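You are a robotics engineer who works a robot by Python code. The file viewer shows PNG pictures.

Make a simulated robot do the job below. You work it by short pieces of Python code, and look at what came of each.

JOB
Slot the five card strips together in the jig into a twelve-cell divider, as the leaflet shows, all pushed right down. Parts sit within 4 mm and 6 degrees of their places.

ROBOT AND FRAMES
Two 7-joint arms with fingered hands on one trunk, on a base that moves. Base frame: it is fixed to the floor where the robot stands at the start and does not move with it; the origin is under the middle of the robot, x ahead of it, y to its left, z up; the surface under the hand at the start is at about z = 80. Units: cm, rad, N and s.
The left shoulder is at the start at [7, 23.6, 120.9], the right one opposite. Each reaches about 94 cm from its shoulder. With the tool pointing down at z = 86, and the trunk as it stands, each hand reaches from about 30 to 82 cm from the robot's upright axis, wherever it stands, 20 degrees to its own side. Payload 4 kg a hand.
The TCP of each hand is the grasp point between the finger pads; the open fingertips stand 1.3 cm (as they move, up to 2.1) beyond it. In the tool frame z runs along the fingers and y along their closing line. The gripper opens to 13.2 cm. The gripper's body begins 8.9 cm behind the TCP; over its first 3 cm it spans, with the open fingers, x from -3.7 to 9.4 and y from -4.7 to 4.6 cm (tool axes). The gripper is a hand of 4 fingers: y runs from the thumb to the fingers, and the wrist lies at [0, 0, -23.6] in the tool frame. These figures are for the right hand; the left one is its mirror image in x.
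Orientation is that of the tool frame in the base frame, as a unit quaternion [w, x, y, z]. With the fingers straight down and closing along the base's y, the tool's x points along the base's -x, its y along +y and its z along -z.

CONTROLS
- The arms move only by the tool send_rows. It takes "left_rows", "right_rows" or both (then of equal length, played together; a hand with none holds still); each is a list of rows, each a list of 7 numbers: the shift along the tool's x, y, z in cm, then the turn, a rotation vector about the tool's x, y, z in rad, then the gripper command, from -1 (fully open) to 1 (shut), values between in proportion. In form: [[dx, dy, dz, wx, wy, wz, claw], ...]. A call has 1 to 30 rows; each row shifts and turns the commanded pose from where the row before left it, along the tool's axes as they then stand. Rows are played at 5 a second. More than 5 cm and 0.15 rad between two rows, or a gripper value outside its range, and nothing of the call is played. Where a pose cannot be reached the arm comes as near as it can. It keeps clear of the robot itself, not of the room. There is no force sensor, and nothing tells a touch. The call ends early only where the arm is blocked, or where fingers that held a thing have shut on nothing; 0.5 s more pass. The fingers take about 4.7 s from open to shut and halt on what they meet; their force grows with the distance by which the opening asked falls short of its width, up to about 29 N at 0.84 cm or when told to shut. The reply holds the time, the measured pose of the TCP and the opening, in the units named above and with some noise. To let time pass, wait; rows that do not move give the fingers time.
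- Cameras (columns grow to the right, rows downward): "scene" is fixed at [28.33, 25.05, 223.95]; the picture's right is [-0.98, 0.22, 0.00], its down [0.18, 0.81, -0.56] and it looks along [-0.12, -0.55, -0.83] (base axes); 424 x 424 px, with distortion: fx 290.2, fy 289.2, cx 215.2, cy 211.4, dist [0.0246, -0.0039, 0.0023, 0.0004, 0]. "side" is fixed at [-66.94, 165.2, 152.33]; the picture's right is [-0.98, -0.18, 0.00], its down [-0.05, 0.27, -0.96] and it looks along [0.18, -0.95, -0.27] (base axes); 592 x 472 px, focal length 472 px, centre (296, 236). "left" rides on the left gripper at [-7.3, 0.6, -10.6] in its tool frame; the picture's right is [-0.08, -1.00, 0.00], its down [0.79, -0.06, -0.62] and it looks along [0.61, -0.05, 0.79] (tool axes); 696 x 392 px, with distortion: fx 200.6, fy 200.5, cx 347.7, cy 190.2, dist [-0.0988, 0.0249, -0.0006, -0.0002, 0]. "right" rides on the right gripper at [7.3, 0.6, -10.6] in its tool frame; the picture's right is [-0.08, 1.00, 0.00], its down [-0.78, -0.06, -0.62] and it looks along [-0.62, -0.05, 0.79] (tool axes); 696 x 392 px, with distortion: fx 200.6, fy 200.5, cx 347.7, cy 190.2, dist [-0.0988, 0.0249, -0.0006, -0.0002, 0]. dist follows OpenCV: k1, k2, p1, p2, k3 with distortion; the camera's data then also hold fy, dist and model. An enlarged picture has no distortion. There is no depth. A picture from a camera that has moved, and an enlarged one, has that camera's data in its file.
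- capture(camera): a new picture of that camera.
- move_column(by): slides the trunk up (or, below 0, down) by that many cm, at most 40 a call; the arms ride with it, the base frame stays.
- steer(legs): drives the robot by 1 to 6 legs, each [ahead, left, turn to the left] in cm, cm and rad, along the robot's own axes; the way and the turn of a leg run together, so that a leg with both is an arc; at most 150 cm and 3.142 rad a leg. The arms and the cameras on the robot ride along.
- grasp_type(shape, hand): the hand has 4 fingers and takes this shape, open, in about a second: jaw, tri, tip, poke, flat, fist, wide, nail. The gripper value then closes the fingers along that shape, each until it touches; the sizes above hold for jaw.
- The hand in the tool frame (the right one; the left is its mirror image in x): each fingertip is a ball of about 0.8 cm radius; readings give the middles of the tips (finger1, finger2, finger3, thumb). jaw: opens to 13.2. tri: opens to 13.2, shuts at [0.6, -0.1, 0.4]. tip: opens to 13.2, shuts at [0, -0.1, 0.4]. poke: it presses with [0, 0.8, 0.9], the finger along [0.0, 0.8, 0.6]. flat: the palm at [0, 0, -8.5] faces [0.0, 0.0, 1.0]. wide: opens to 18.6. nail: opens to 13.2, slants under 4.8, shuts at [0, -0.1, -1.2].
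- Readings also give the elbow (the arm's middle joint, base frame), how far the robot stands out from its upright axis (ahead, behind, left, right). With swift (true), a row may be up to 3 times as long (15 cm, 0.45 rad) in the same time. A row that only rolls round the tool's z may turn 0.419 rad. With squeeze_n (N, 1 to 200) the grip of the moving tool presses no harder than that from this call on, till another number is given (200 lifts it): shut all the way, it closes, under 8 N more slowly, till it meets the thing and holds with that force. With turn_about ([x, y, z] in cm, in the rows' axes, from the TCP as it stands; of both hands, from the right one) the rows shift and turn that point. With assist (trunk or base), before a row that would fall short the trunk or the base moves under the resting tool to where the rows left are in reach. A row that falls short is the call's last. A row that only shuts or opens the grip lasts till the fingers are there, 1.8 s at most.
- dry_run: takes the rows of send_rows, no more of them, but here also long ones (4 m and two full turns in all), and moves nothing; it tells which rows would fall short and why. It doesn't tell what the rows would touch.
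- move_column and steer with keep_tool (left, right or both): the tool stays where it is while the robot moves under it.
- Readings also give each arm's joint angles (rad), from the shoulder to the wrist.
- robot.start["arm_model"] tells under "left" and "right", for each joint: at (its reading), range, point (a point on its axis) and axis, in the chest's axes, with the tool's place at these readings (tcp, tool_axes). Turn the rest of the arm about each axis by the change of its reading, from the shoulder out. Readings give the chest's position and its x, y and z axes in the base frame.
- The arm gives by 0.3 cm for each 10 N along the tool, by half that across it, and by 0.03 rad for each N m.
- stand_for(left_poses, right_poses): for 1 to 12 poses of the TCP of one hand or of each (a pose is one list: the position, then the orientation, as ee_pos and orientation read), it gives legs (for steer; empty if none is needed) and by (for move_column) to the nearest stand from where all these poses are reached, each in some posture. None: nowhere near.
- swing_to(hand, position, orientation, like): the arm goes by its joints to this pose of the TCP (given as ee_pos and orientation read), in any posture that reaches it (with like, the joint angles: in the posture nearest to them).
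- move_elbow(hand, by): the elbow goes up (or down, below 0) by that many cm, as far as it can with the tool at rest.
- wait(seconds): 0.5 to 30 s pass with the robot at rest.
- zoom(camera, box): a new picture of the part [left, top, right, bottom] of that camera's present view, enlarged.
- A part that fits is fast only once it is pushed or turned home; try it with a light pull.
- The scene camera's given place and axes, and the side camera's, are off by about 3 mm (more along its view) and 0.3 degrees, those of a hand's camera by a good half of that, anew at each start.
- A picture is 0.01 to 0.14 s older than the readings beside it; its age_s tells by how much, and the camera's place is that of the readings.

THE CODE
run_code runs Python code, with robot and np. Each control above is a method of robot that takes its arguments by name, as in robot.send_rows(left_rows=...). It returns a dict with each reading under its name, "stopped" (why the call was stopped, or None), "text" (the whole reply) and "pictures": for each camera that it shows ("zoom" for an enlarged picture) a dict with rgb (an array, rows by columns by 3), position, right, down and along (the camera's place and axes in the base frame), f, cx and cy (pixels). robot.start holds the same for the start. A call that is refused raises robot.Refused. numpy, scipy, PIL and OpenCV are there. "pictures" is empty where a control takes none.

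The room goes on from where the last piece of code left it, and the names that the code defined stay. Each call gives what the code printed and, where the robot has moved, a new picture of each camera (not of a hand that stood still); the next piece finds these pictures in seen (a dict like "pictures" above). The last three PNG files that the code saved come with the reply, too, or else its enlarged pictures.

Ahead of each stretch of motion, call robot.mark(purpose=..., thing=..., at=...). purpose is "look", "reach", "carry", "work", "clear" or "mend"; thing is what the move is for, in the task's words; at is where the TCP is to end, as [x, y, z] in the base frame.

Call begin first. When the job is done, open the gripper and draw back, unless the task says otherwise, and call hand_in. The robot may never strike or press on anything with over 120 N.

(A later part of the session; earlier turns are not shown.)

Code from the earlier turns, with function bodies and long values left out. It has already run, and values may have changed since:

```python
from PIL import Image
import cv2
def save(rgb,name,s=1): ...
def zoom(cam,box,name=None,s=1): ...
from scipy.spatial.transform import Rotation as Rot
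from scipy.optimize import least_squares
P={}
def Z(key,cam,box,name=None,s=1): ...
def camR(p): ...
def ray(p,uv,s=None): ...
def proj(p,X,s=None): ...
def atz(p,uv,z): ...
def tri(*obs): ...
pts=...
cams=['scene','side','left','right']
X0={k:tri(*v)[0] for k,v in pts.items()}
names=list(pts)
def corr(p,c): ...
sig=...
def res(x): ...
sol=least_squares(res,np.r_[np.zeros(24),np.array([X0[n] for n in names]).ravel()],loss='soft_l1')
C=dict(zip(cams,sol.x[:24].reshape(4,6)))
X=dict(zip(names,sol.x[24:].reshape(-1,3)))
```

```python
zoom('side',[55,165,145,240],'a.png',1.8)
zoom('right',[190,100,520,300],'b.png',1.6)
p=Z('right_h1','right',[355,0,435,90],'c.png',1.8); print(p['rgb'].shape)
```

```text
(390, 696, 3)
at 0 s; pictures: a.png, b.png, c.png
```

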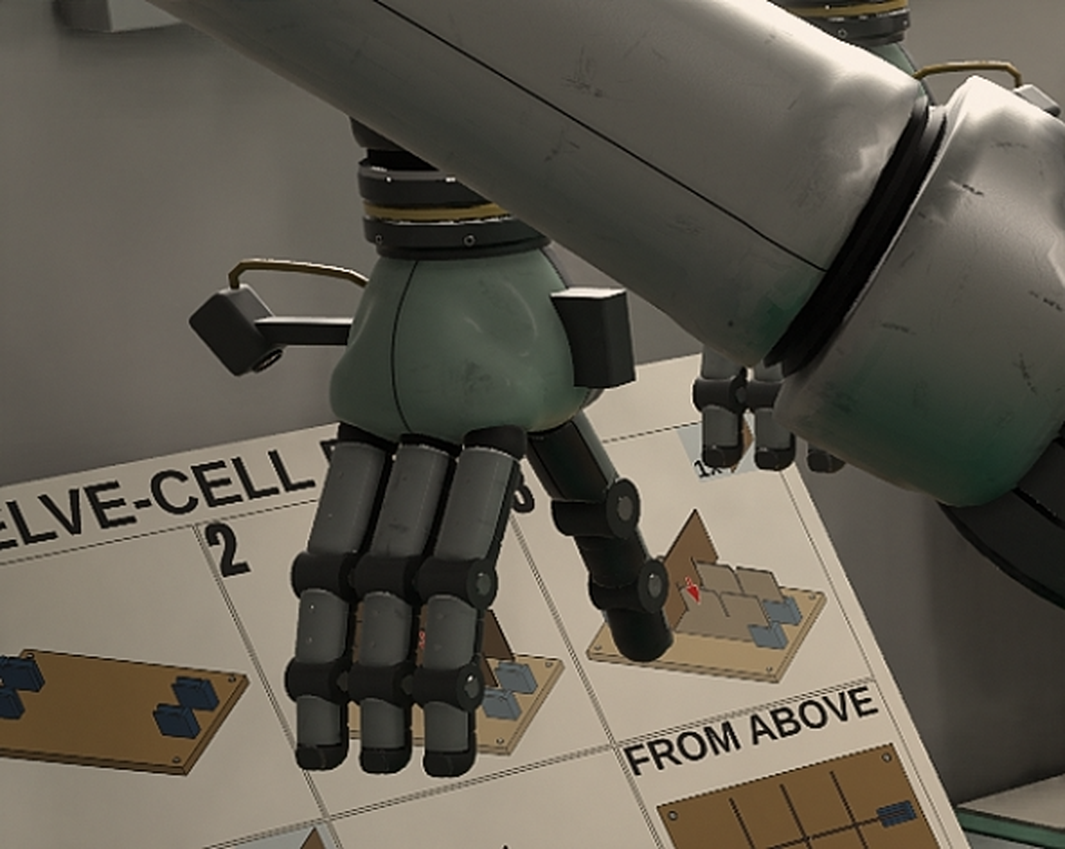

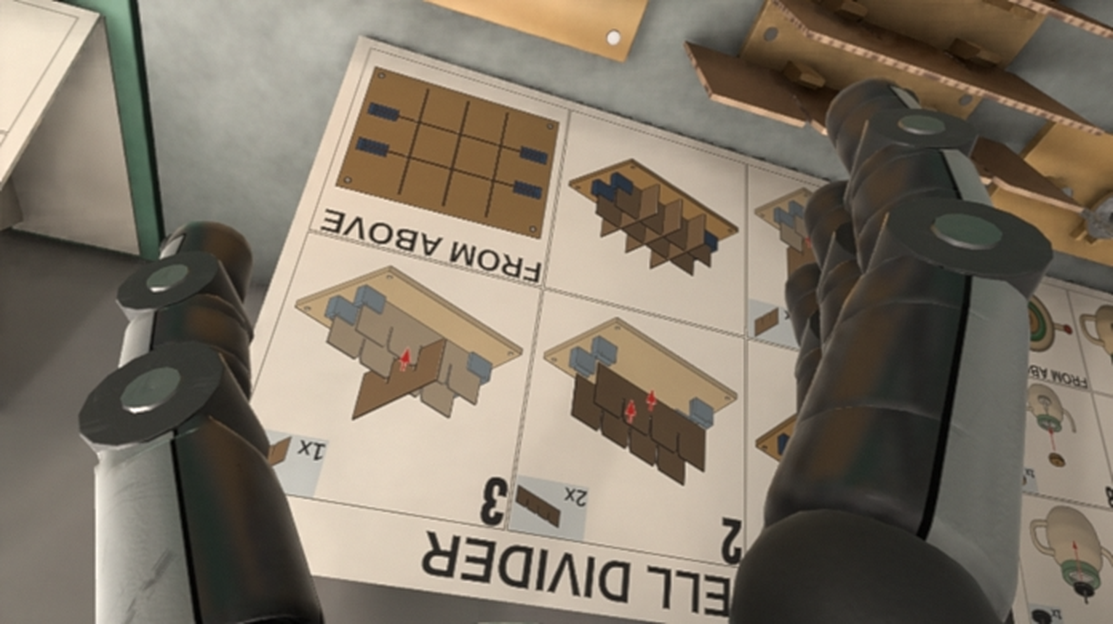

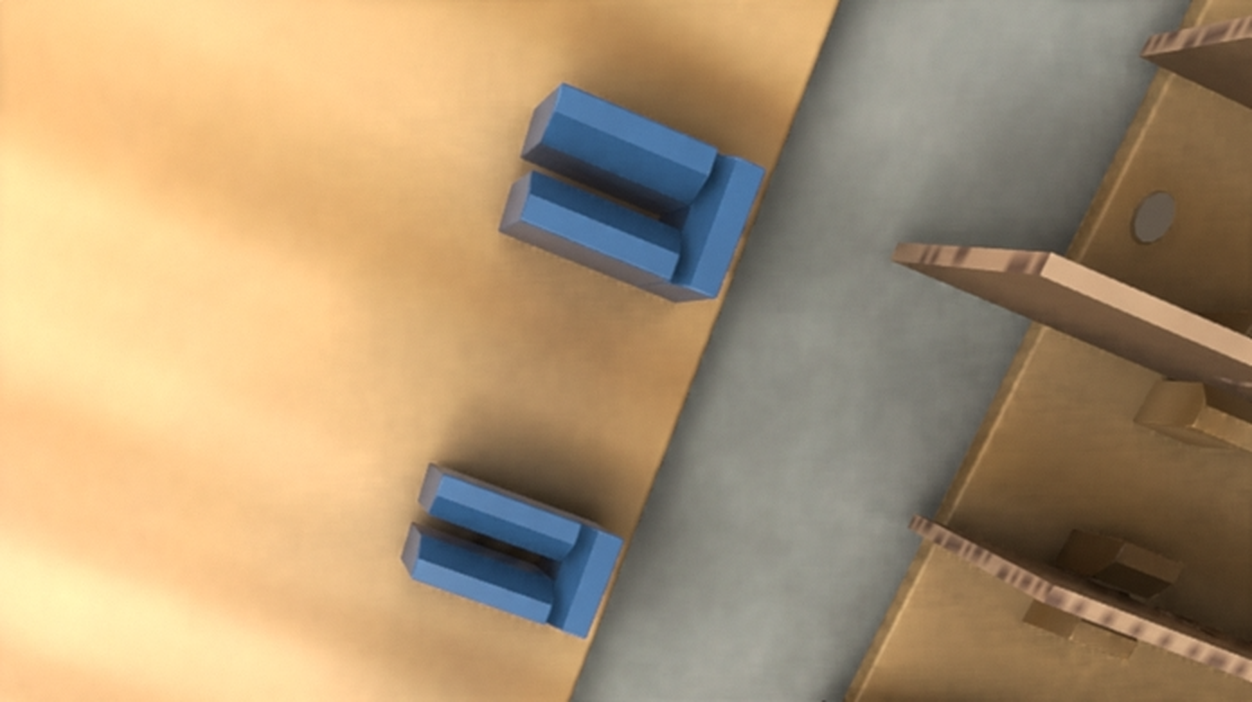

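```python
Q=lambda k: corr(P[k],C[P[k]['cam']])
JC=np.mean([X[k] for k in ['J1','J2','J3','J4']],0); JC[2]=0
th=np.radians(69.03); U=np.array([np.cos(th),np.sin(th),0]); V=np.array([np.sin(th),-np.cos(th),0]); ZZ=np.array([0,0,1.])
toJ=lambda p: np.stack([(p-JC)@U,(p-JC)@V,np.asarray(p)[...,2]],-1)
frJ=lambda u,v,z: JC+u*U+v*V+z*ZZ
def triC(*obs):
    x,e=tri(*[(Q(k),uv) for k,uv in obs]); return toJ(x),e
print('holder corners')
print(triC(('right_h1',(764,170)),('scene_jig',(539,849)),('side_jig',(260,377))))
print(triC(('right_h1',(717,297)),('scene_jig',(479,841)),('side_jig',(225,371))))
print(triC(('right_h1',(563,84)),('scene_jig',(566,733)),('side_jig',(344,348))))
print(triC(('right_jig',(87,37)),('scene_jig',(545,113)),('left_jig',(868,526))))
print(triC(('right_jig',(98,123)),('scene_jig',(493,107)),('left_jig',(913,495))))
for uv in [(764,170),(717,297),(563,84),(554,107),(527,197),(518,221),(621,540),(585,637),(443,474),(436,495),(421,557),(413,577),(737,157),(692,286)]:
    print(uv,toJ(atz(Q('right_h1'),uv,84.75)))
for s in ['S1','L1','S2','S3','L2']: print(s,toJ(X[s+'a']),toJ(X[s+'b']),toJ((X[s+'a']+X[s+'b'])/2))
print('leaflet corner',triC(('right_jig',(462,506)),('left_jig',(970,168))))
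def Rdown(ydeg):
    a=np.radians(ydeg); y=np.array([np.cos(a),np.sin(a),0]); z=-ZZ; return np.array([np.cross(y,z),y,z]).T
def q2R(q): return Rot.from_quat([q[1],q[2],q[3],q[0]]).as_matrix()
last=robot.start
cmd={h:[np.array(last[h+'_ee_pos'],float),Rdown(90),-1.0] for h in ['left','right']}
gap2g=lambda g: 1-g/6.6
def rows_from(h,poses):
    p,R,_=cmd[h]; rows=[]
    for p2,R2,g in poses:
        rows.append([float(a) for a in np.r_[R.T@(p2-p),Rot.from_matrix(R.T@R2).as_rotvec(),g]]); p,R=p2,R2
    return rows
def ease(n):
    t=np.arange(1,n+1)/n; return t*t*(3-2*t)
def slerp(R1,R2,s): return R1@Rot.from_rotvec(s*Rot.from_matrix(R1.T@R2).as_rotvec()).as_matrix()
def bez(ps,s):
    ps=[np.array(p,float) for p in ps]
    while len(ps)>1: ps=[a*(1-s)+b*s for a,b in zip(ps,ps[1:])]
    return ps[0]
def path(start,ctrl,R2,g,n,rs=(0,1)):
    p,R=start[0],start[1]; ps=[p]+list(ctrl)
    ss=np.linspace(0,1,400); pp=np.array([bez(ps,s) for s in ss]); L=np.r_[0,np.cumsum(np.linalg.norm(np.diff(pp,axis=0),axis=1))]
    out=[]
    for e in ease(n):
        s=np.interp(e*L[-1],L,ss) if L[-1]>1e-6 else e
        r=np.clip((e-rs[0])/(rs[1]-rs[0]),0,1)
        out.append((bez(ps,s),slerp(R,R2,r),g))
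    return out
def play(right=None,left=None,dry=False,**kw):
    global last
    a={}
    if right: a['right_rows']=rows_from('right',right)
    if left: a['left_rows']=rows_from('left',left)
    for k,v in a.items():
        v=np.array(v); print(k,len(v),'max step',np.linalg.norm(v[:,:3],axis=1).max().round(2),np.linalg.norm(v[:,3:6],axis=1).max().round(3))
    if dry: print(robot.dry_run(**a)['text']); return
    last=robot.send_rows(**a,**kw)
    if right: cmd['right']=list(right[-1])
    if left: cmd['left']=list(left[-1])
    report(); return last
def report():
    r=last; print('t',r['t'],'stopped',r['stopped'])
    p=np.array(r['right_ee_pos']); R=q2R(r['right_orientation'])
    print('J pos',toJ(p),'cmd',toJ(cmd['right'][0]),'rot err deg (tool)',np.degrees(Rot.from_matrix(cmd['right'][1].T@R).as_rotvec()))
    print('gap',r['right_finger_gap'],'tips',np.array(r['right_fingertips']).tolist()); print('joints',r['right_joint angles'],'elbow',r['right_elbow'],'chest',r['chest position'])
RL=Rdown(135)@Rot.from_rotvec([np.radians(10),0,0]).as_matrix(); pL=np.array([31,15,105.])
def handcam(h,p,R):
    sx=1 if h=='right' else -1
    d=dict(robot.start['pictures'][h]); R0=q2R(robot.start[h+'_orientation'])
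    d['position']=p+R@np.array([7.3*sx,.6,-10.6])
    for k in ['right','down','along']: d[k]=R@R0.T@d[k]
    return d
print(RL[:,2]); c=handcam('left',pL,RL)
print(proj(c,[frJ(0,0,85),frJ(0,-9,98),frJ(0,9,98),frJ(-12,0,85),frJ(12,-3,82),frJ(30,-4,90),frJ(30,9,90),frJ(42,-4,90)]))
RG=Rdown(159.15)
L1c=(X['L1a']+X['L1b'])/2
hov=L1c+1.15*U; hov[2]=93.5
pr=path(cmd['right'],[hov+np.array([0,0,11]),hov],RG,gap2g(2.2),20); pl=path(cmd['left'],[pL],RL,-1,13); pl+= [pl[-1]]*7
play(pr,pl,dry=True)
```

```text
holder corners
(array([13.405, -4.109, 84.497]), [0.05, 0.11, 0.06])
(array([13.435, -2.121, 84.431]), [0.07, 0.11, 0.07])
(array([ 9.315, -4.107, 84.506]), [0.02, 0.03, 0.01])
(array([-13.509,   2.129,  84.523]), [0.03, 0.03, 0.01])
(array([-13.545,   4.124,  84.396]), [0.05, 0.03, 0.04])
(764, 170) [13.391 -4.052 84.75 ]
(717, 297) [13.425 -2.128 84.75 ]
(563, 84) [ 9.287 -4.052 84.75 ]
(554, 107) [ 9.252 -3.723 84.75 ]
(527, 197) [ 9.262 -2.43  84.75 ]
(518, 221) [ 9.231 -2.062 84.75 ]
(621, 540) [13.372  2.123 84.75 ]
(585, 637) [13.398  4.039 84.75 ]
(443, 474) [ 9.277  2.108 84.75 ]
(436, 495) [ 9.265  2.495 84.75 ]
(421, 557) [ 9.348  3.641 84.75 ]
(413, 577) [ 9.309  4.042 84.75 ]
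(737, 157) [12.816 -4.07  84.75 ]
(692, 286) [12.875 -2.139 84.75 ]
S1 [39.405 -8.049 88.709] [20.844 -7.968 88.762] [30.124 -8.009 88.735]
L1 [42.51  -3.807 88.762] [17.73  -3.764 88.744] [30.12  -3.785 88.753]
S2 [39.345  0.375 88.72 ] [20.855  0.439 88.738] [30.1    0.407 88.729]
S3 [39.357  4.553 88.765] [20.873  4.601 88.774] [30.115  4.577 88.77 ]
L2 [42.526  8.757 88.719] [17.744  8.867 88.642] [30.135  8.812 88.68 ]
leaflet corner (array([-2.177, 14.075, 80.026]), [0.03, 0.03])
[ 0.123 -0.123 -0.985]
[[473.548 221.212]
 [471.543 274.011]
 [541.073 246.908]
 [469.928 243.056]
 [459.658 189.014]
 [485.15  145.517]
 [554.27  118.516]
 [493.306  70.015]]
right_rows 20 max step 2.45 0.09
left_rows 20 max step 1.46 0.093
left hand would fall short: row 9, 10, 11, 12 (row 9: joint 4 at its end (1 is at the shoulder); short by 0.9 cm and 0.052 rad; the last pose is in reach with the trunk moved by -10.0 cm; with assist the robot looks for a place from which the rows are in reach)
right hand would fall short: row 12, 13, 14, 15, 16, 18 (row 12: joint 2, 5 at its end (1 is at the shoulder); short by 2.5 cm and 0.087 rad; another posture of the arm reaches the last pose; with assist the robot looks for a place from which the rows are in reach)
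left fingertips at the last pose, as now bent (base frame): [[27.4, 21.8, 103.3], [25.8, 20.2, 103.3], [24.1, 18.6, 103.3], [36.2, 9.8, 106.0]]
right fingertips at the last pose, as now bent (base frame): [[39.3, -5.6, 93.1], [40.1, -3.4, 93.1], [40.9, -1.3, 93.1], [54.0, -8.7, 93.2]]
at 0 s; pictures: scene, side
```

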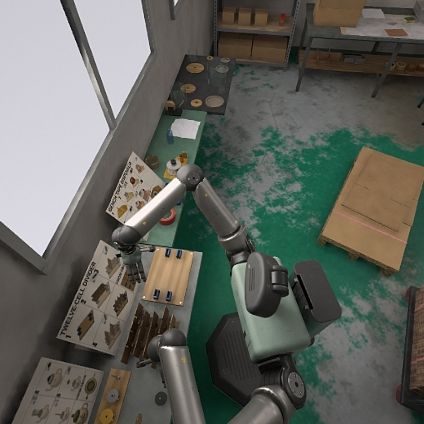

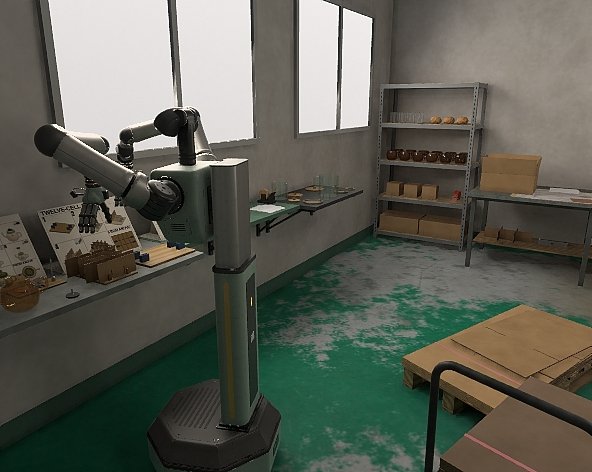

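```python
AM=robot.start['arm_model']
def rod(a,t):
    K=np.array([[0,-a[2],a[1]],[a[2],0,-a[0]],[-a[1],a[0],0]]); return np.eye(3)+np.sin(t)*K+(1-np.cos(t))*K@K
AX={h:np.array(AM[h]['axis'])/np.linalg.norm(AM[h]['axis'],axis=1)[:,None] for h in AM}; PT={h:np.array(AM[h]['point']) for h in AM}; RNG={h:np.array(AM[h]['range']) for h in AM}
def fk(h,q,dz=0,full=False):
    m=AM[h]; R=np.array(last['chest axes']).T; t=np.array(last['chest position'])+[0,0,dz]; ps=[];axs=[]
    for i in range(7):
        ps.append(R@PT[h][i]+t); axs.append(R@AX[h][i])
        Ri=rod(AX[h][i],q[i]-m['at'][i]); t=t+R@(PT[h][i]-Ri@PT[h][i]); R=R@Ri
    p=R@np.array(m['tcp'])+t; Rt=R@np.array(m['tool_axes']).T
    return (p,Rt,np.array(ps),np.array(axs)) if full else (p,Rt)
def ik(h,p,R,q0,dz=0,it=60,push=0.0):
    q=np.array(q0,float); lo,hi=RNG[h].T
    for k in range(it):
        pp,RR,ps,ax=fk(h,q,dz,True)
        e=np.r_[(p-pp)/30,Rot.from_matrix(R@RR.T).as_rotvec()]
        J=np.r_[np.cross(ax,pp-ps).T/30,ax.T]
        Jp=J.T@np.linalg.inv(J@J.T+1e-4*np.eye(6)); dq=Jp@e
        if push and k<it-6:
            g=np.exp(-(q-lo)/.2)-np.exp(-(hi-q)/.2); dq+=push*(np.eye(7)-Jp@J)@g
        elif np.linalg.norm(e)<1e-4: break
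        dq*=min(1,.4/np.abs(dq).max()); q=np.clip(q+dq,lo,hi)
    return q,np.linalg.norm(e),np.minimum(q-lo,hi-q).min()
print(fk('right',last['right_joint angles'])[0])
rs=np.random.RandomState(0)
def fams(h,p,R,dz=0,n=25):
    out=[]
    for i in range(n):
        q,e,m=ik(h,p,R,rs.uniform(*RNG[h].T),dz,100,0.5)
        if e<2e-3 and not any(np.abs(q-o[0]).max()<.4 for o in out): out.append((q,m))
    return sorted(out,key=lambda o:-o[1])
for dz in [0,10]:
  for nm,p,yaw in [('S1',frJ(30,-8,87.5),159),('L2',frJ(30,8.8,94),159),('jig',frJ(0,-3,88),159),('jigS',frJ(0,0,99),69),('jigS',frJ(0,0,99),249)]:
    for q,m in fams('right',p,Rdown(yaw),dz): print(dz,nm,yaw,q,round(m,2),fk('right',q,dz,True)[2][3].round(0))
```

```text
[ 49.285 -32.711 107.979]
0 S1 159 [ 1.97   0.278 -2.107  2.034 -1.032  0.165  0.492] 0.43 [ 39. -30. 133.]
0 L2 159 [ 2.035  0.286 -2.194  1.519 -1.11   0.467 -0.002] 0.36 [ 38. -31. 134.]
0 jig 159 [-0.591  2.132  0.259  2.319 -0.97   0.08  -0.191] 0.19 [ 20. -53. 135.]
0 jig 159 [ 2.238 -0.277  2.399  2.329  0.721  0.114  0.114] 0.12 [ 35. -16. 140.]
0 jig 159 [ 2.102  1.289 -2.235  2.298 -1.365  0.007 -0.243] 0.1 [ 18. -56. 125.]
0 jigS 69 [-0.295  2.223  0.261  2.251 -1.081  0.41   1.335] 0.26 [ 16. -51. 141.]
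0 jigS 69 [ 2.537 -0.301  2.358  2.27   0.699  0.47   1.702] 0.1 [ 28. -15. 147.]
0 jigS 69 [ 2.537  1.183 -2.383  2.224 -1.465  0.32   1.284] 0.0 [ 17. -55. 132.]
0 jigS 249 [-0.295  2.223  0.261  2.251 -1.081  0.41  -1.806] 0.26 [ 16. -51. 141.]
0 jigS 249 [ 2.537 -0.301  2.358  2.27   0.7    0.47  -1.439] 0.1 [ 28. -15. 147.]
10 S1 159 [ 1.685  0.267 -2.113  1.899 -1.05  -0.053  0.383] 0.42 [ 41. -30. 133.]
10 L2 159 [ 1.8    0.293 -2.148  1.448 -1.089  0.278 -0.045] 0.38 [ 40. -31. 137.]
10 jig 159 [ 1.624  1.263 -2.054  2.161 -1.196 -0.222 -0.352] 0.27 [ 20. -56. 130.]
10 jig 159 [-0.953  2.218  0.255  2.193 -0.716 -0.108 -0.232] 0.2 [ 26. -51. 141.]
10 jig 159 [ 1.898 -0.278  2.405  2.189  0.785 -0.121  0.213] 0.12 [ 40. -16. 139.]
10 jigS 69 [-0.607  2.158  0.291  2.226 -0.975  0.148  1.331] 0.29 [ 21. -52. 145.]
10 jigS 69 [ 2.239 -0.268  2.378  2.238  0.739  0.19   1.727] 0.13 [ 35. -16. 150.]
10 jigS 69 [ 2.134  1.245 -2.251  2.199 -1.356  0.057  1.267] 0.11 [ 19. -56. 136.]
10 jigS 249 [-0.607  2.158  0.291  2.226 -0.975  0.149 -1.81 ] 0.29 [ 21. -52. 145.]
10 jigS 249 [ 2.239 -0.269  2.378  2.238  0.74   0.19  -1.414] 0.13 [ 35. -16. 150.]
10 jigS 249 [ 2.134  1.245 -2.251  2.199 -1.356  0.057 -1.874] 0.11 [ 19. -56. 136.]
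at 0 s; pictures: none, as the robot has not moved
```

```python
need=[('S1',frJ(30,-8,87.5),159),('S1h',frJ(30,-8,97),159),('L2',frJ(31,8.8,87.5),159),('L2h',frJ(31,8.8,97),159),('jig',frJ(0,-3,87.5),159),('jigS',frJ(6,0,100),69),('jigS-',frJ(-6,0,100),69),('jigS-l',frJ(-6,0,88),69)]
q0=last['right_joint angles']
for bx,by,bt,dz in [(0,20,0,0),(0,25,0,0),(0,30,0,0),(5,25,0,0),(5,30,0,0),(0,25,0,8),(4,28,0,8),(0,0,.55,0),(0,12,.3,0),(0,20,.15,0)]:
    Rb=rod(ZZ,bt); o=[]
    for nm,p,yaw in need:
        q,e,m=ik('right',Rb.T@(p-[bx,by,0]),Rb.T@Rdown(yaw),q0,dz,80,.5)
        lo,hi=RNG['right'].T
        o.append('%s %.2f(j%d)%s'%(nm,m,np.argmin(np.minimum(q-lo,hi-q))+1,'' if e<2e-3 else ' FAIL'))
    print(bx,by,bt,dz,o)
def pose7(p,R):
    q=Rot.from_matrix(R).as_quat(); return [float(a) for a in np.r_[p,q[3],q[:3]]]
print(robot.stand_for(right_poses=[pose7(p,Rdown(y)) for _,p,y in need])['text'])
```

```text
0 20 0 0 ['S1 0.16(j2)', 'S1h 0.20(j2)', 'L2 0.00(j2)', 'L2h 0.02(j2)', 'jig 0.53(j2)', 'jigS 0.34(j2)', 'jigS- 0.34(j2)', 'jigS-l 0.52(j2)']
0 25 0 0 ['S1 0.26(j2)', 'S1h 0.27(j2)', 'L2 0.05(j2)', 'L2h 0.07(j2)', 'jig 0.53(j2)', 'jigS 0.34(j2)', 'jigS- 0.35(j2)', 'jigS-l 0.53(j2)']
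0 30 0 0 ['S1 0.34(j2)', 'S1h 0.32(j2)', 'L2 0.09(j2)', 'L2h 0.10(j2)', 'jig 0.54(j2)', 'jigS 0.34(j2)', 'jigS- 0.35(j2)', 'jigS-l 0.53(j2)']
5 25 0 0 ['S1 0.18(j4)', 'S1h 0.14(j4)', 'L2 0.15(j2)', 'L2h 0.16(j2)', 'jig 0.52(j2)', 'jigS 0.34(j2)', 'jigS- 0.34(j2)', 'jigS-l 0.53(j2)']
5 30 0 0 ['S1 0.23(j4)', 'S1h 0.19(j4)', 'L2 0.20(j2)', 'L2h 0.20(j2)', 'jig 0.53(j2)', 'jigS 0.34(j2)', 'jigS- 0.36(j2)', 'jigS-l 0.55(j2)']
0 25 0 8 ['S1 0.11(j1)', 'S1h 0.27(j2)', 'L2 0.00(j1) FAIL', 'L2h 0.06(j2)', 'jig 0.64(j5)', 'jigS 0.45(j2)', 'jigS- 0.47(j2)', 'jigS-l 0.52(j1)']
4 28 0 8 ['S1 0.19(j1)', 'S1h 0.23(j4)', 'L2 0.02(j1)', 'L2h 0.17(j2)', 'jig 0.68(j2)', 'jigS 0.46(j2)', 'jigS- 0.47(j2)', 'jigS-l 0.67(j5)']
0 0 0.55 0 ['S1 0.03(j4)', 'S1h 0.00(j4) FAIL', 'L2 0.37(j2)', 'L2h 0.33(j2)', 'jig 0.02(j4)', 'jigS 0.01(j4)', 'jigS- 0.00(j2) FAIL', 'jigS-l 0.12(j2)']
0 12 0.3 0 ['S1 0.11(j4)', 'S1h 0.06(j4)', 'L2 0.27(j2)', 'L2h 0.26(j2)', 'jig 0.31(j4)', 'jigS 0.28(j2)', 'jigS- 0.20(j2)', 'jigS-l 0.38(j2)']
0 20 0.15 0 ['S1 0.21(j4)', 'S1h 0.17(j4)', 'L2 0.19(j2)', 'L2h 0.19(j2)', 'jig 0.49(j2)', 'jigS 0.33(j2)', 'jigS- 0.31(j2)', 'jigS-l 0.50(j2)']
legs: []
by: 0.0
at 0 s; pictures: scene, side
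```

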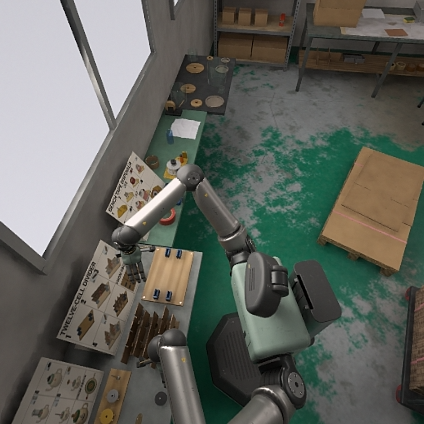

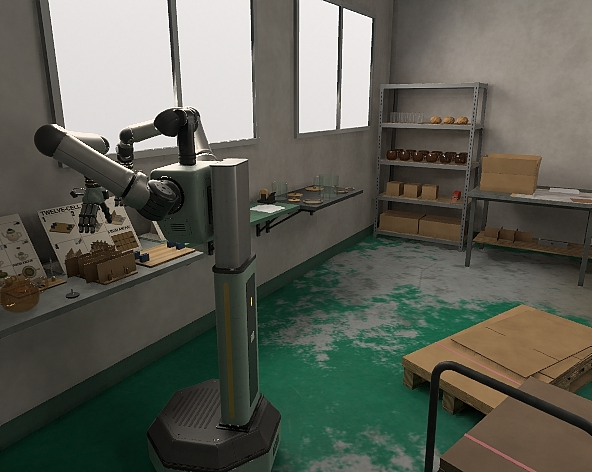

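```python
def segd(a,b,c,d):
    s=np.linspace(0,1,60)[:,None]; A=a+(b-a)*s; u=d-c; t=np.clip((A-c)@u/(u@u),0,1)[:,None]; return np.linalg.norm(A-c-t*u,axis=1).min()
sc=robot.start['pictures']['scene']['position']
for bx,by,bt in [(4,30,0),(0,24,.15),(0,20,.22),(-2,17,.3),(-3,14,.35),(-5,10,.45),(-5,15,.4),(-8,6,.55)]:
    Rb=rod(ZZ,bt); o=[]; b=np.array([bx,by,0])
    for nm,p,yaw in need:
        q,e,m=ik('right',Rb.T@(p-b),Rb.T@Rdown(yaw),q0,0,80,.5)
        ps=fk('right',q,0,True)[2]@Rb.T+b
        lo,hi=RNG['right'].T
        tg=[frJ(0,-3,90),frJ(0,3,90),frJ(12,-3,86)] if 'jig' in nm else []
        o.append('%s %.2f(j%d)%s'%(nm,m,np.argmin(np.minimum(q-lo,hi-q))+1,'' if e<2e-3 else ' FAIL')+str([round(min(segd(ps[1],ps[3],t,sc),segd(ps[3],ps[5],t,sc))) for t in tg]))
    c=handcam('left',Rb@cmd['left'][0]+b,Rb@cmd['left'][1])
    print(bx,by,bt,o); print('   left cam',c['position'],proj(c,[frJ(0,0,85),frJ(0,-9,98),frJ(0,9,98),frJ(-12,0,85),frJ(30,0,88)]).round().tolist(),'right tcp',toJ(Rb@cmd['right'][0]+b))
Z('scene_all','scene',[0,212,212,424],'a.png',2); Z('side_all','side',[0,170,200,330],'b.png',1.6)
```

```text
4 30 0 ['S1 0.27(j4)[]', 'S1h 0.22(j4)[]', 'L2 0.18(j2)[]', 'L2h 0.18(j2)[]', 'jig 0.53(j2)[9, 8, 19]', 'jigS 0.34(j2)[9, 8, 18]', 'jigS- 0.36(j2)[16, 17, 23]', 'jigS-l 0.55(j2)[14, 14, 23]']
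   left cam [ 51.8   37.34 117.29] [[746.0, 159.0], [836.0, 252.0], [3123.0, 46.0], [789.0, 182.0], [678.0, 89.0]] right tcp [ 36.78    1.118 107.94 ]
0 24 0.15 ['S1 0.24(j4)[]', 'S1h 0.19(j4)[]', 'L2 0.24(j2)[]', 'L2h 0.23(j2)[]', 'jig 0.49(j2)[9, 8, 19]', 'jigS 0.33(j2)[10, 8, 19]', 'jigS- 0.33(j2)[18, 18, 25]', 'jigS-l 0.52(j2)[15, 14, 25]']
   left cam [ 46.166  38.401 117.29 ] [[685.0, 184.0], [732.0, 262.0], [1707.0, 204.0], [700.0, 207.0], [670.0, 102.0]] right tcp [ 38.57    0.788 107.94 ]
0 20 0.22 ['S1 0.17(j4)[]', 'S1h 0.12(j4)[]', 'L2 0.28(j2)[]', 'L2h 0.26(j2)[]', 'jig 0.44(j2)[9, 8, 19]', 'jigS 0.31(j2)[11, 9, 19]', 'jigS- 0.28(j2)[19, 18, 25]', 'jigS-l 0.46(j2)[15, 14, 24]']
   left cam [ 45.046  37.594 117.29 ] [[648.0, 197.0], [678.0, 268.0], [1228.0, 236.0], [658.0, 219.0], [643.0, 117.0]] right tcp [ 38.996   2.35  107.94 ]
-2 17 0.3 ['S1 0.17(j4)[]', 'S1h 0.13(j4)[]', 'L2 0.31(j2)[]', 'L2h 0.28(j2)[]', 'jig 0.41(j2)[9, 8, 19]', 'jigS 0.29(j2)[11, 9, 19]', 'jigS- 0.24(j2)[20, 19, 26]', 'jigS-l 0.42(j2)[15, 14, 25]']
   left cam [ 41.496  38.138 117.29 ] [[634.0, 204.0], [657.0, 272.0], [1071.0, 250.0], [638.0, 227.0], [646.0, 121.0]] right tcp [ 40.231   1.35  107.94 ]
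-3 14 0.35 ['S1 0.17(j4)[]', 'S1h 0.12(j4)[]', 'L2 0.32(j2)[]', 'L2h 0.29(j2)[]', 'jig 0.38(j2)[9, 8, 19]', 'jigS 0.27(j2)[11, 9, 19]', 'jigS- 0.21(j2)[20, 19, 26]', 'jigS-l 0.39(j2)[15, 14, 25]']
   left cam [ 39.385  37.286 117.29 ] [[622.0, 207.0], [641.0, 273.0], [982.0, 253.0], [624.0, 230.0], [643.0, 121.0]] right tcp [ 40.028   1.168 107.94 ]
-5 10 0.45 ['S1 0.17(j4)[]', 'S1h 0.13(j4)[]', 'L2 0.35(j2)[]', 'L2h 0.31(j2)[]', 'jig 0.33(j2)[9, 8, 19]', 'jigS 0.25(j2)[12, 9, 19]', 'jigS- 0.16(j2)[20, 19, 26]', 'jigS-l 0.32(j2)[15, 14, 26]']
   left cam [ 34.849  37.401 117.29 ] [[608.0, 215.0], [622.0, 277.0], [876.0, 262.0], [605.0, 238.0], [647.0, 126.0]] right tcp [ 41.423  -0.353 107.94 ]
-5 15 0.4 ['S1 0.20(j4)[]', 'S1h 0.16(j4)[]', 'L2 0.36(j2)[]', 'L2h 0.31(j2)[]', 'jig 0.37(j2)[9, 8, 19]', 'jigS 0.26(j2)[11, 9, 19]', 'jigS- 0.21(j2)[20, 19, 27]', 'jigS-l 0.38(j2)[15, 14, 26]']
   left cam [ 36.168  40.375 117.29 ] [[626.0, 213.0], [646.0, 277.0], [975.0, 264.0], [624.0, 235.0], [665.0, 126.0]] right tcp [ 43.183  -1.527 107.94 ]
-8 6 0.55 ['S1 0.22(j4)[]', 'S1h 0.18(j4)[]', 'L2 0.37(j2)[]', 'L2h 0.32(j2)[]', 'jig 0.30(j2)[9, 8, 19]', 'jigS 0.23(j2)[12, 9, 19]', 'jigS- 0.12(j2)[20, 19, 27]', 'jigS-l 0.28(j2)[15, 14, 26]']
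   left cam [ 28.914  37.242 117.29 ] [[601.0, 219.0], [614.0, 279.0], [831.0, 267.0], [594.0, 243.0], [666.0, 124.0]] right tcp [ 42.322  -3.386 107.94 ]
at 0 s; pictures: a.png, b.png
```

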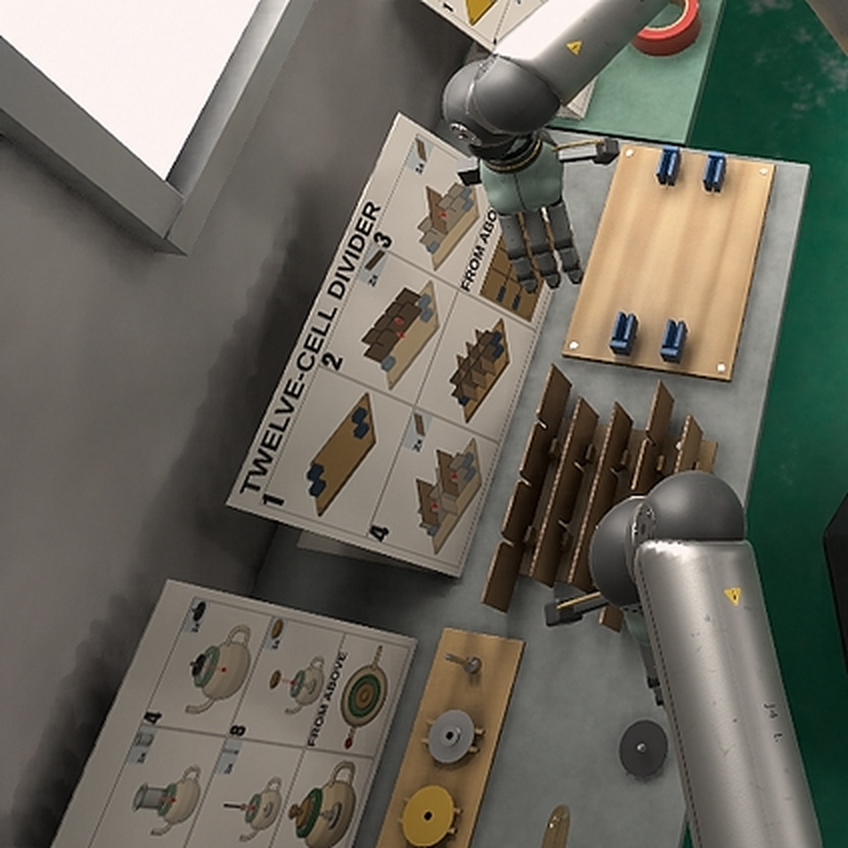

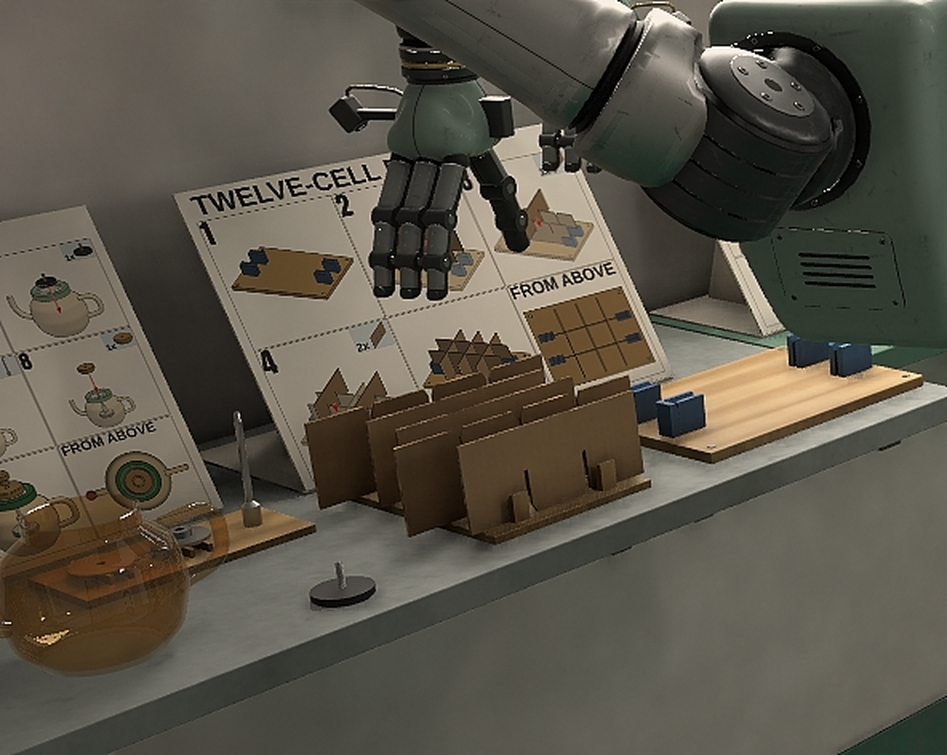

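```python
bt=.33; d=np.array([-3.5,16,0]); leg=rod(ZZ,-bt/2)@d/(np.sin(bt/2)/(bt/2))
robot.mark(purpose='reach',thing='first long card strip',at=[float(a) for a in rod(ZZ,bt)@cmd['right'][0]+d])
last=robot.steer(legs=[[float(leg[0]),float(leg[1]),bt]]); print(last['text'])
```

```text
t: 2.0
left_ee_pos: [32.81, 35.24, 106.72]
left_orientation: [-0.001, -0.163, 0.987, 0.001]
left_finger_gap: 13.16
left_shape: jaw
left_fingertips: [[-2.31, 7.45, 0.48], [0.02, 7.41, 0.55], [2.27, 7.37, 0.55], [-0.05, -7.53, 0.39]]
left_joint angles: [2.243, 0.426, -1.758, 2.108, -1.333, 0.572, -1.447]
left_elbow: [16.52, 59.96, 141.22]
right_ee_pos: [54.14, 0.82, 107.92]
right_orientation: [-0.002, -0.163, 0.987, 0.0]
right_finger_gap: 13.18
right_shape: jaw
right_fingertips: [[2.3, 7.41, 0.54], [-0.03, 7.3, 0.57], [-2.23, 7.41, 0.51], [-0.01, -7.57, 0.32]]
right_joint angles: [-0.449, 2.491, 0.49, 1.887, -1.107, 0.696, 0.929]
right_elbow: [31.44, -17.97, 145.71]
trunk travel left (down, up): [-68.8, 25.2]
robot x, y, heading: [-3.07, 16.09, 0.324]
stands out: [55.1, 28.8, 41.7, 51.8]
chest position: [-3.06, 15.98, 120.82]
chest axes: [[0.9474, 0.3201, -0.0031], [-0.3201, 0.9474, 0.0003], [0.0031, 0.0007, 1.0]]
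at 2 s; pictures: scene, right, left, side
```

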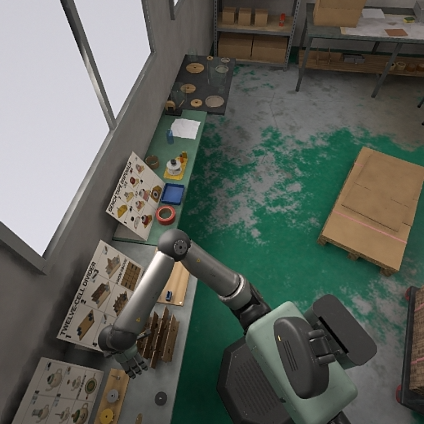

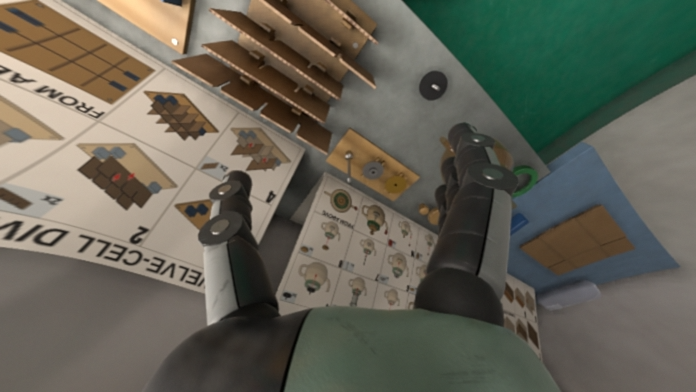

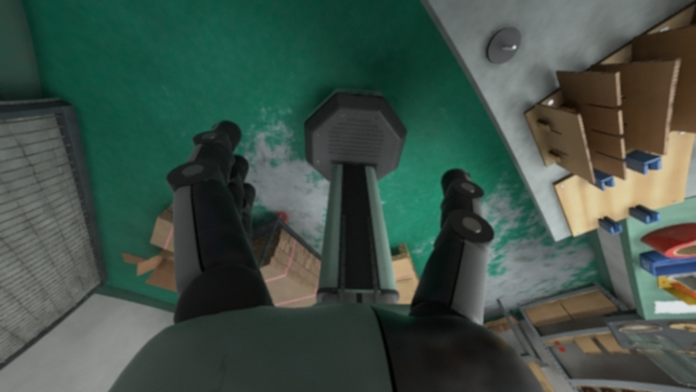

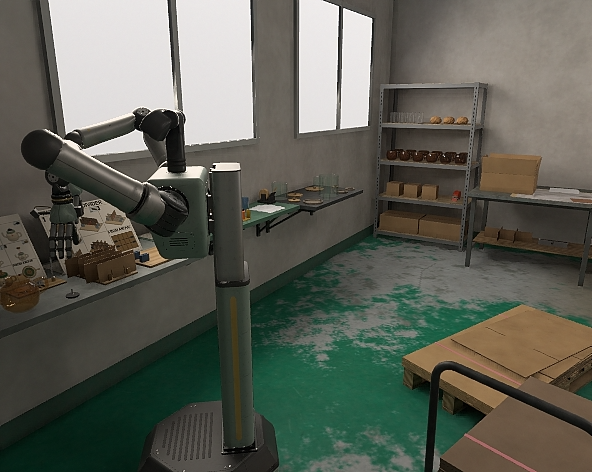

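```python
def overlay(k,name,points=(),segs=(),s=None,cam=None):
    p=cam or Q(k); s=p['s']
    im=cv2.resize(np.ascontiguousarray(p['rgb']),None,fx=s,fy=s,interpolation=cv2.INTER_LANCZOS4)
    f=lambda uv: tuple(int(round(float(np.clip(a-.5,-5000,5000))*16)) for a in uv)
    for x in points: cv2.circle(im,f(proj(p,x)[0]),40,(255,0,0),1,cv2.LINE_AA,4)
    for a,b in segs:
        if min((np.array([a,b])-p['position'])@p['along'])>.3:
            uv=proj(p,[a,b]); cv2.line(im,f(uv[0]),f(uv[1]),(0,255,0),1,cv2.LINE_AA,4)
    Image.fromarray(im).save(name)
Z('r2','right',[150,0,400,160],None,1.8); overlay('r2','a.png',X.values())
Z('l2','left',[520,40,696,245],None,2); overlay('l2','b.png',X.values())
for h in cmd: cmd[h]=[np.array(last[h+'_ee_pos'],float),Rdown(90+np.degrees(2*np.arctan2(.163,.987))),-1.]
pr=path(cmd['right'],[hov+np.array([0,0,8]),hov],RG,gap2g(2.2),19)
play(pr,dry=True)
```

```text
right_rows 19 max step 1.44 0.069
every row is in reach
right fingertips at the last pose, as now bent (base frame): [[39.2, -5.6, 93.1], [40.0, -3.4, 93.1], [40.8, -1.3, 93.1], [53.9, -8.7, 93.2]]
at 2 s; pictures: scene, side, a.png, b.png
```

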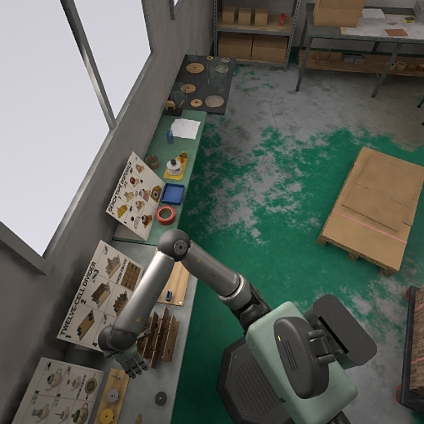

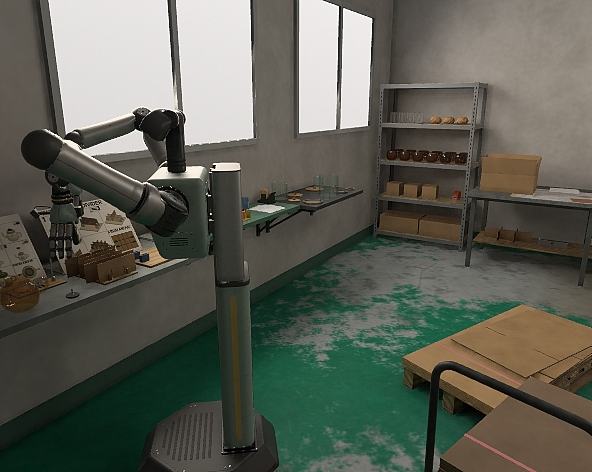

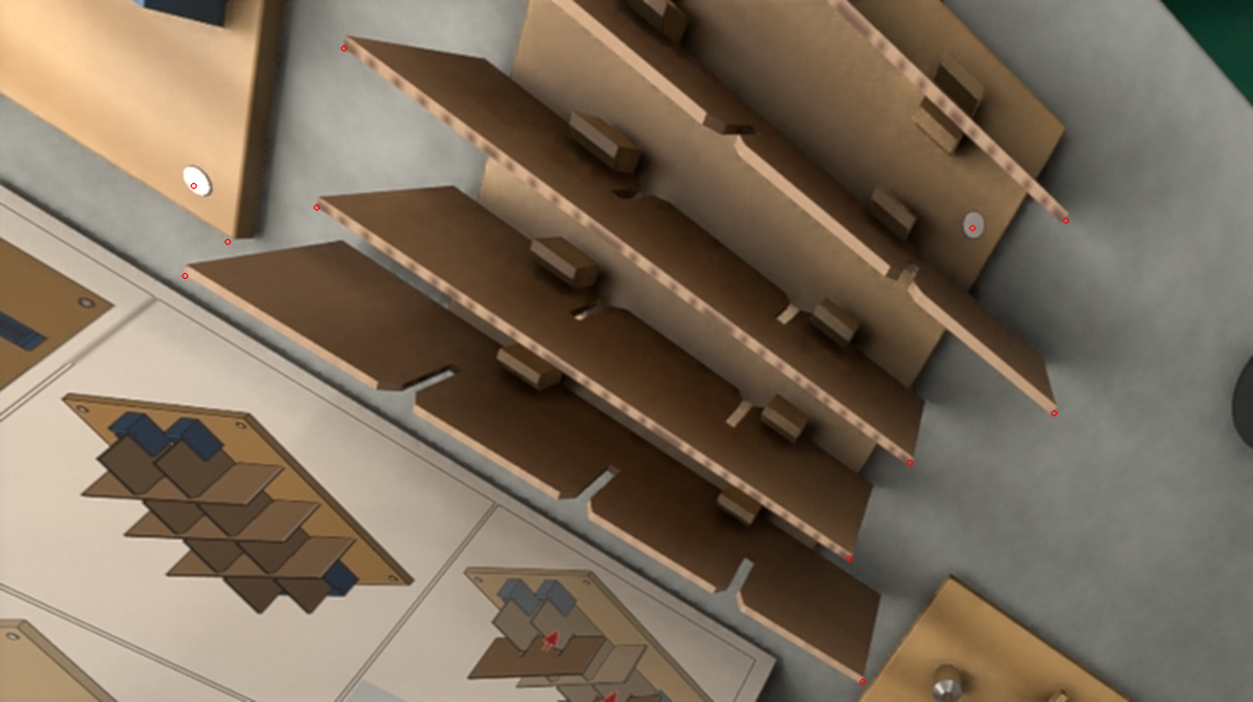

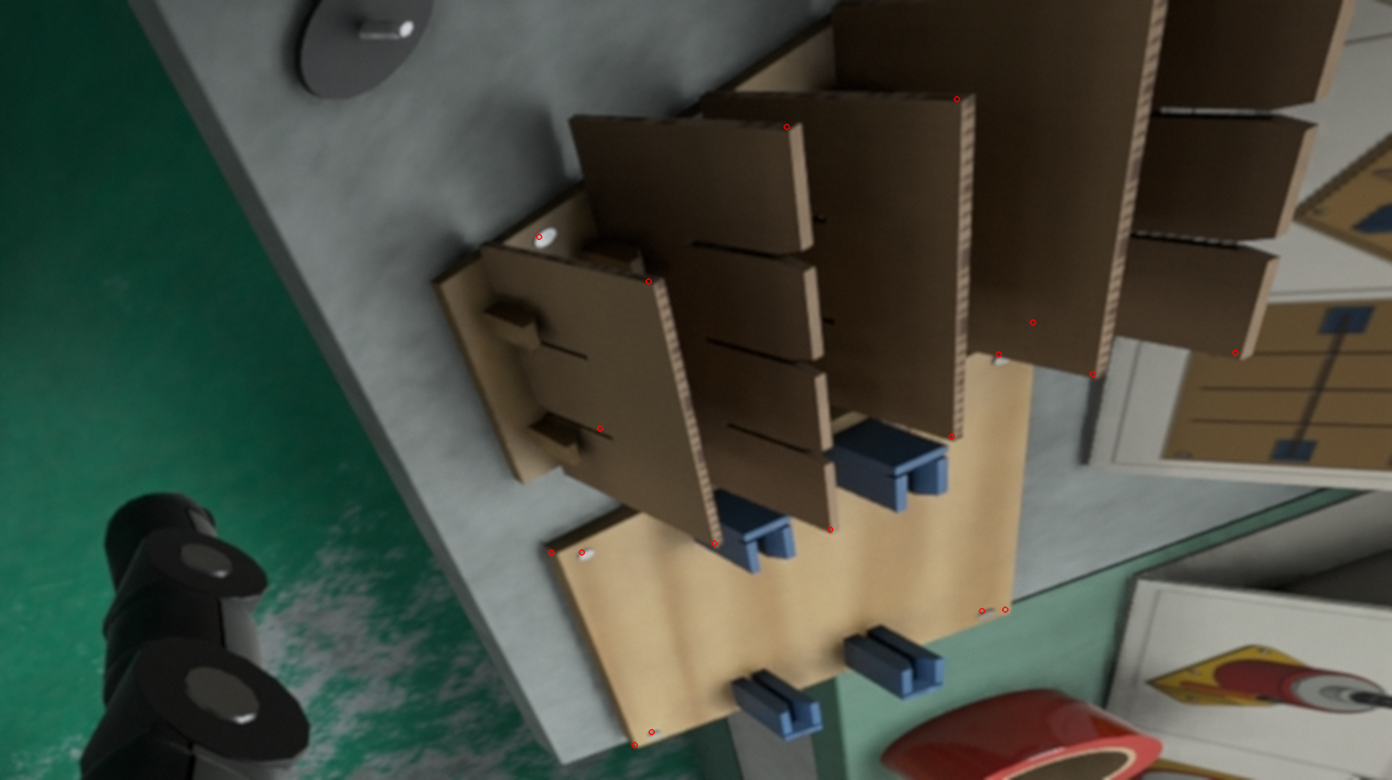

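```python
new={'r2':{'J1':(197,181),'R2':(973.5,224.5),'S2b':(346,42),'S3b':(319,202),'L2b':(187,269),'S1a':(1066,218),'L1a':(1054,410),'S2a':(911,460),'S3a':(852,556),'L2a':(864,679),'C1':(235,238)},
'l2':{'R2':(545,237),'J2':(586.5,554),'J4':(656,733),'J3':(987,613),'S1a':(658,280),'L1a':(796,126),'S2a':(968,97),'S1b':(719,544),'L1b':(834,530),'S2b':(957,438),'S3b':(1101,377),'L2b':(1246,357)}}
def addobs(new):
    for k,d in new.items():
        for n,uv in d.items(): pts[n]=[o for o in pts[n] if o[0]!=k]+[(k,uv)]
def refit(show=()):
    global sol,C,X,JC,U,V
    sol=least_squares(res,sol.x,loss='soft_l1')
    C=dict(zip(cams,sol.x[:24].reshape(4,6))); X=dict(zip(names,sol.x[24:].reshape(-1,3)))
    for c in cams: print(c,C[c][:3],C[c][3:]*57.3)
    print('cost',sol.cost,len(sol.fun))
    for k in show: print(k,[(n,np.round(proj(Q(k),X[n])[0]-uv,1).tolist()) for n in names for kk,uv in pts[n] if kk==k])
    JC=np.mean([X[k] for k in ['J1','J2','J3','J4']],0); print('JC',JC); JC[2]=0
    d=X['J1']+X['J2']-X['J3']-X['J4']; th=np.arctan2(d[1],d[0]); print(np.degrees(th))
    U=np.array([np.cos(th),np.sin(th),0]); V=np.array([np.sin(th),-np.cos(th),0])
    for s in ['S1','L1','S2','S3','L2']: print(s,toJ(X[s+'a']),toJ(X[s+'b']),toJ((X[s+'a']+X[s+'b'])/2))
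addobs(new); refit(['r2','l2'])
L1c=(X['L1a']+X['L1b'])/2; hov=L1c+1.15*U; hov[2]=93.0
robot.mark(purpose='reach',thing='first long card strip',at=[float(hov[0]),float(hov[1]),87.6])
play(path(cmd['right'],[hov+np.array([0,0,8]),hov],RG,gap2g(2.2),19))
```

```text
scene [0.128 0.042 0.781] [ 0.181 -0.228 -0.114]
side [-0.106 -0.109 -0.364] [-0.156 -0.126  0.175]
left [ 0.197 -0.069  0.013] [ 0.138 -0.137 -0.153]
right [ 0.098  0.043 -0.096] [0.103 0.249 0.022]
cost 53.33386119050007 198
r2 [('J1', [-0.2, 0.5]), ('R2', [-0.1, 1.8]), ('C1', [-3.2, 0.4]), ('S1a', [0.2, 0.6]), ('L1a', [0.7, 1.2]), ('S2a', [-0.3, 1.1]), ('S2b', [0.5, 0.4]), ('S3a', [-1.7, 0.4]), ('S3b', [-0.0, -0.2]), ('L2a', [-0.6, 0.7]), ('L2b', [-0.6, 0.4])]
l2 [('J2', [-1.2, -0.3]), ('J3', [0.1, -0.5]), ('J4', [-1.3, 0.5]), ('R2', [-0.8, 0.8]), ('S1a', [-1.3, 2.5]), ('S1b', [-0.1, 0.8]), ('L1a', [-0.9, 0.7]), ('L1b', [1.0, 0.6]), ('S2a', [-0.7, 1.0]), ('S2b', [0.6, 0.3]), ('S3b', [-0.0, -1.5]), ('L2b', [-0.9, -2.3])]
JC [ 39.5   -36.636  80.912]
69.1434125715682
S1 [39.421 -7.981 88.706] [20.911 -7.955 88.586] [30.166 -7.968 88.646]
L1 [42.534 -3.758 88.732] [17.785 -3.754 88.526] [30.16  -3.756 88.629]
S2 [39.389  0.422 88.677] [20.867  0.43  88.556] [30.128  0.426 88.617]
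S3 [39.391  4.57  88.715] [20.902  4.588 88.622] [30.146  4.579 88.669]
L2 [42.554  8.745 88.714] [17.762  8.831 88.502] [30.158  8.788 88.608]
right_rows 19 max step 1.46 0.069
t 6.7 stopped None
J pos [31.297 -3.93  92.99 ] cmd [31.31  -3.756 93.   ] rot err deg (tool) [-0.254 -0.036  0.34 ]
gap 2.25 tips [[2.32, 1.84, 0.47], [-0.07, 1.82, 0.47], [-2.31, 1.9, 0.49], [0.02, -2.13, 0.41]]
joints [-0.483, 2.208, 0.267, 2.218, -0.997, 0.267, 0.093] elbow [31.53, -25.88, 138.36] chest [-3.07, 15.9, 120.84]
at 7 s; pictures: scene, right, side
```

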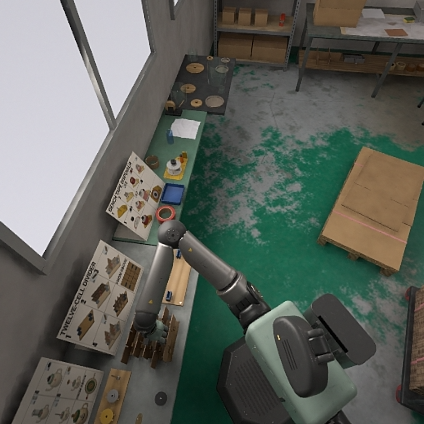

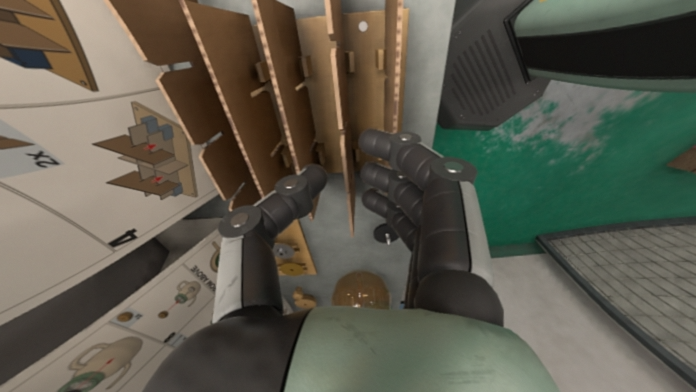

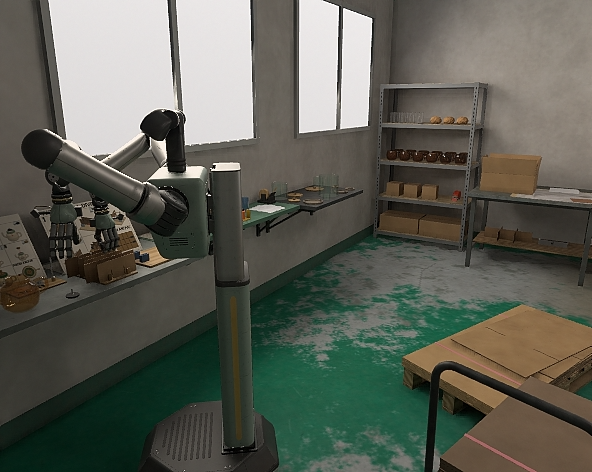

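```python
Z('r3','right',[150,0,520,250],None,2); overlay('r3','a.png',X.values())
Z('l3','left',[560,40,696,200],None,2); overlay('l3','b.png',X.values())
Z('s3','side',[65,215,145,290],None,2); 
p=np.array(last['right_ee_pos']); R=q2R(last['right_orientation'])
overlay('s3','c.png',list(X.values())+[p+R@t for t in np.array(last['right_fingertips'])])
for i in range(4):
    r=robot.capture(camera='right'); pp=r['pictures']['right']; print(pp['position'],pp['along'],r.get('right_ee_pos'),r.get('right_orientation'))
print(P['l2']['position'],P['l3']['position'],P['l2']['along'],P['l3']['along'])
print(R.T@(pp['position']-p),R.T@camR(pp))
```

```text
[ 43.84 -12.65 103.79] [ 0.264  0.555 -0.789] None None
[ 43.84 -12.65 103.79] [ 0.264  0.555 -0.789] None None
[ 43.84 -12.65 103.79] [ 0.264  0.555 -0.789] None None
[ 43.84 -12.65 103.79] [ 0.264  0.555 -0.789] None None
[ 39.58  38.12 117.26] [ 39.63  38.22 117.19] [-0.568 -0.242 -0.786] [-0.57  -0.241 -0.786]
[  7.334   0.559 -10.802] [[-0.076 -0.787 -0.612]
 [ 0.997 -0.058 -0.049]
 [ 0.003 -0.614  0.789]]
at 7 s; pictures: a.png, b.png, c.png
```

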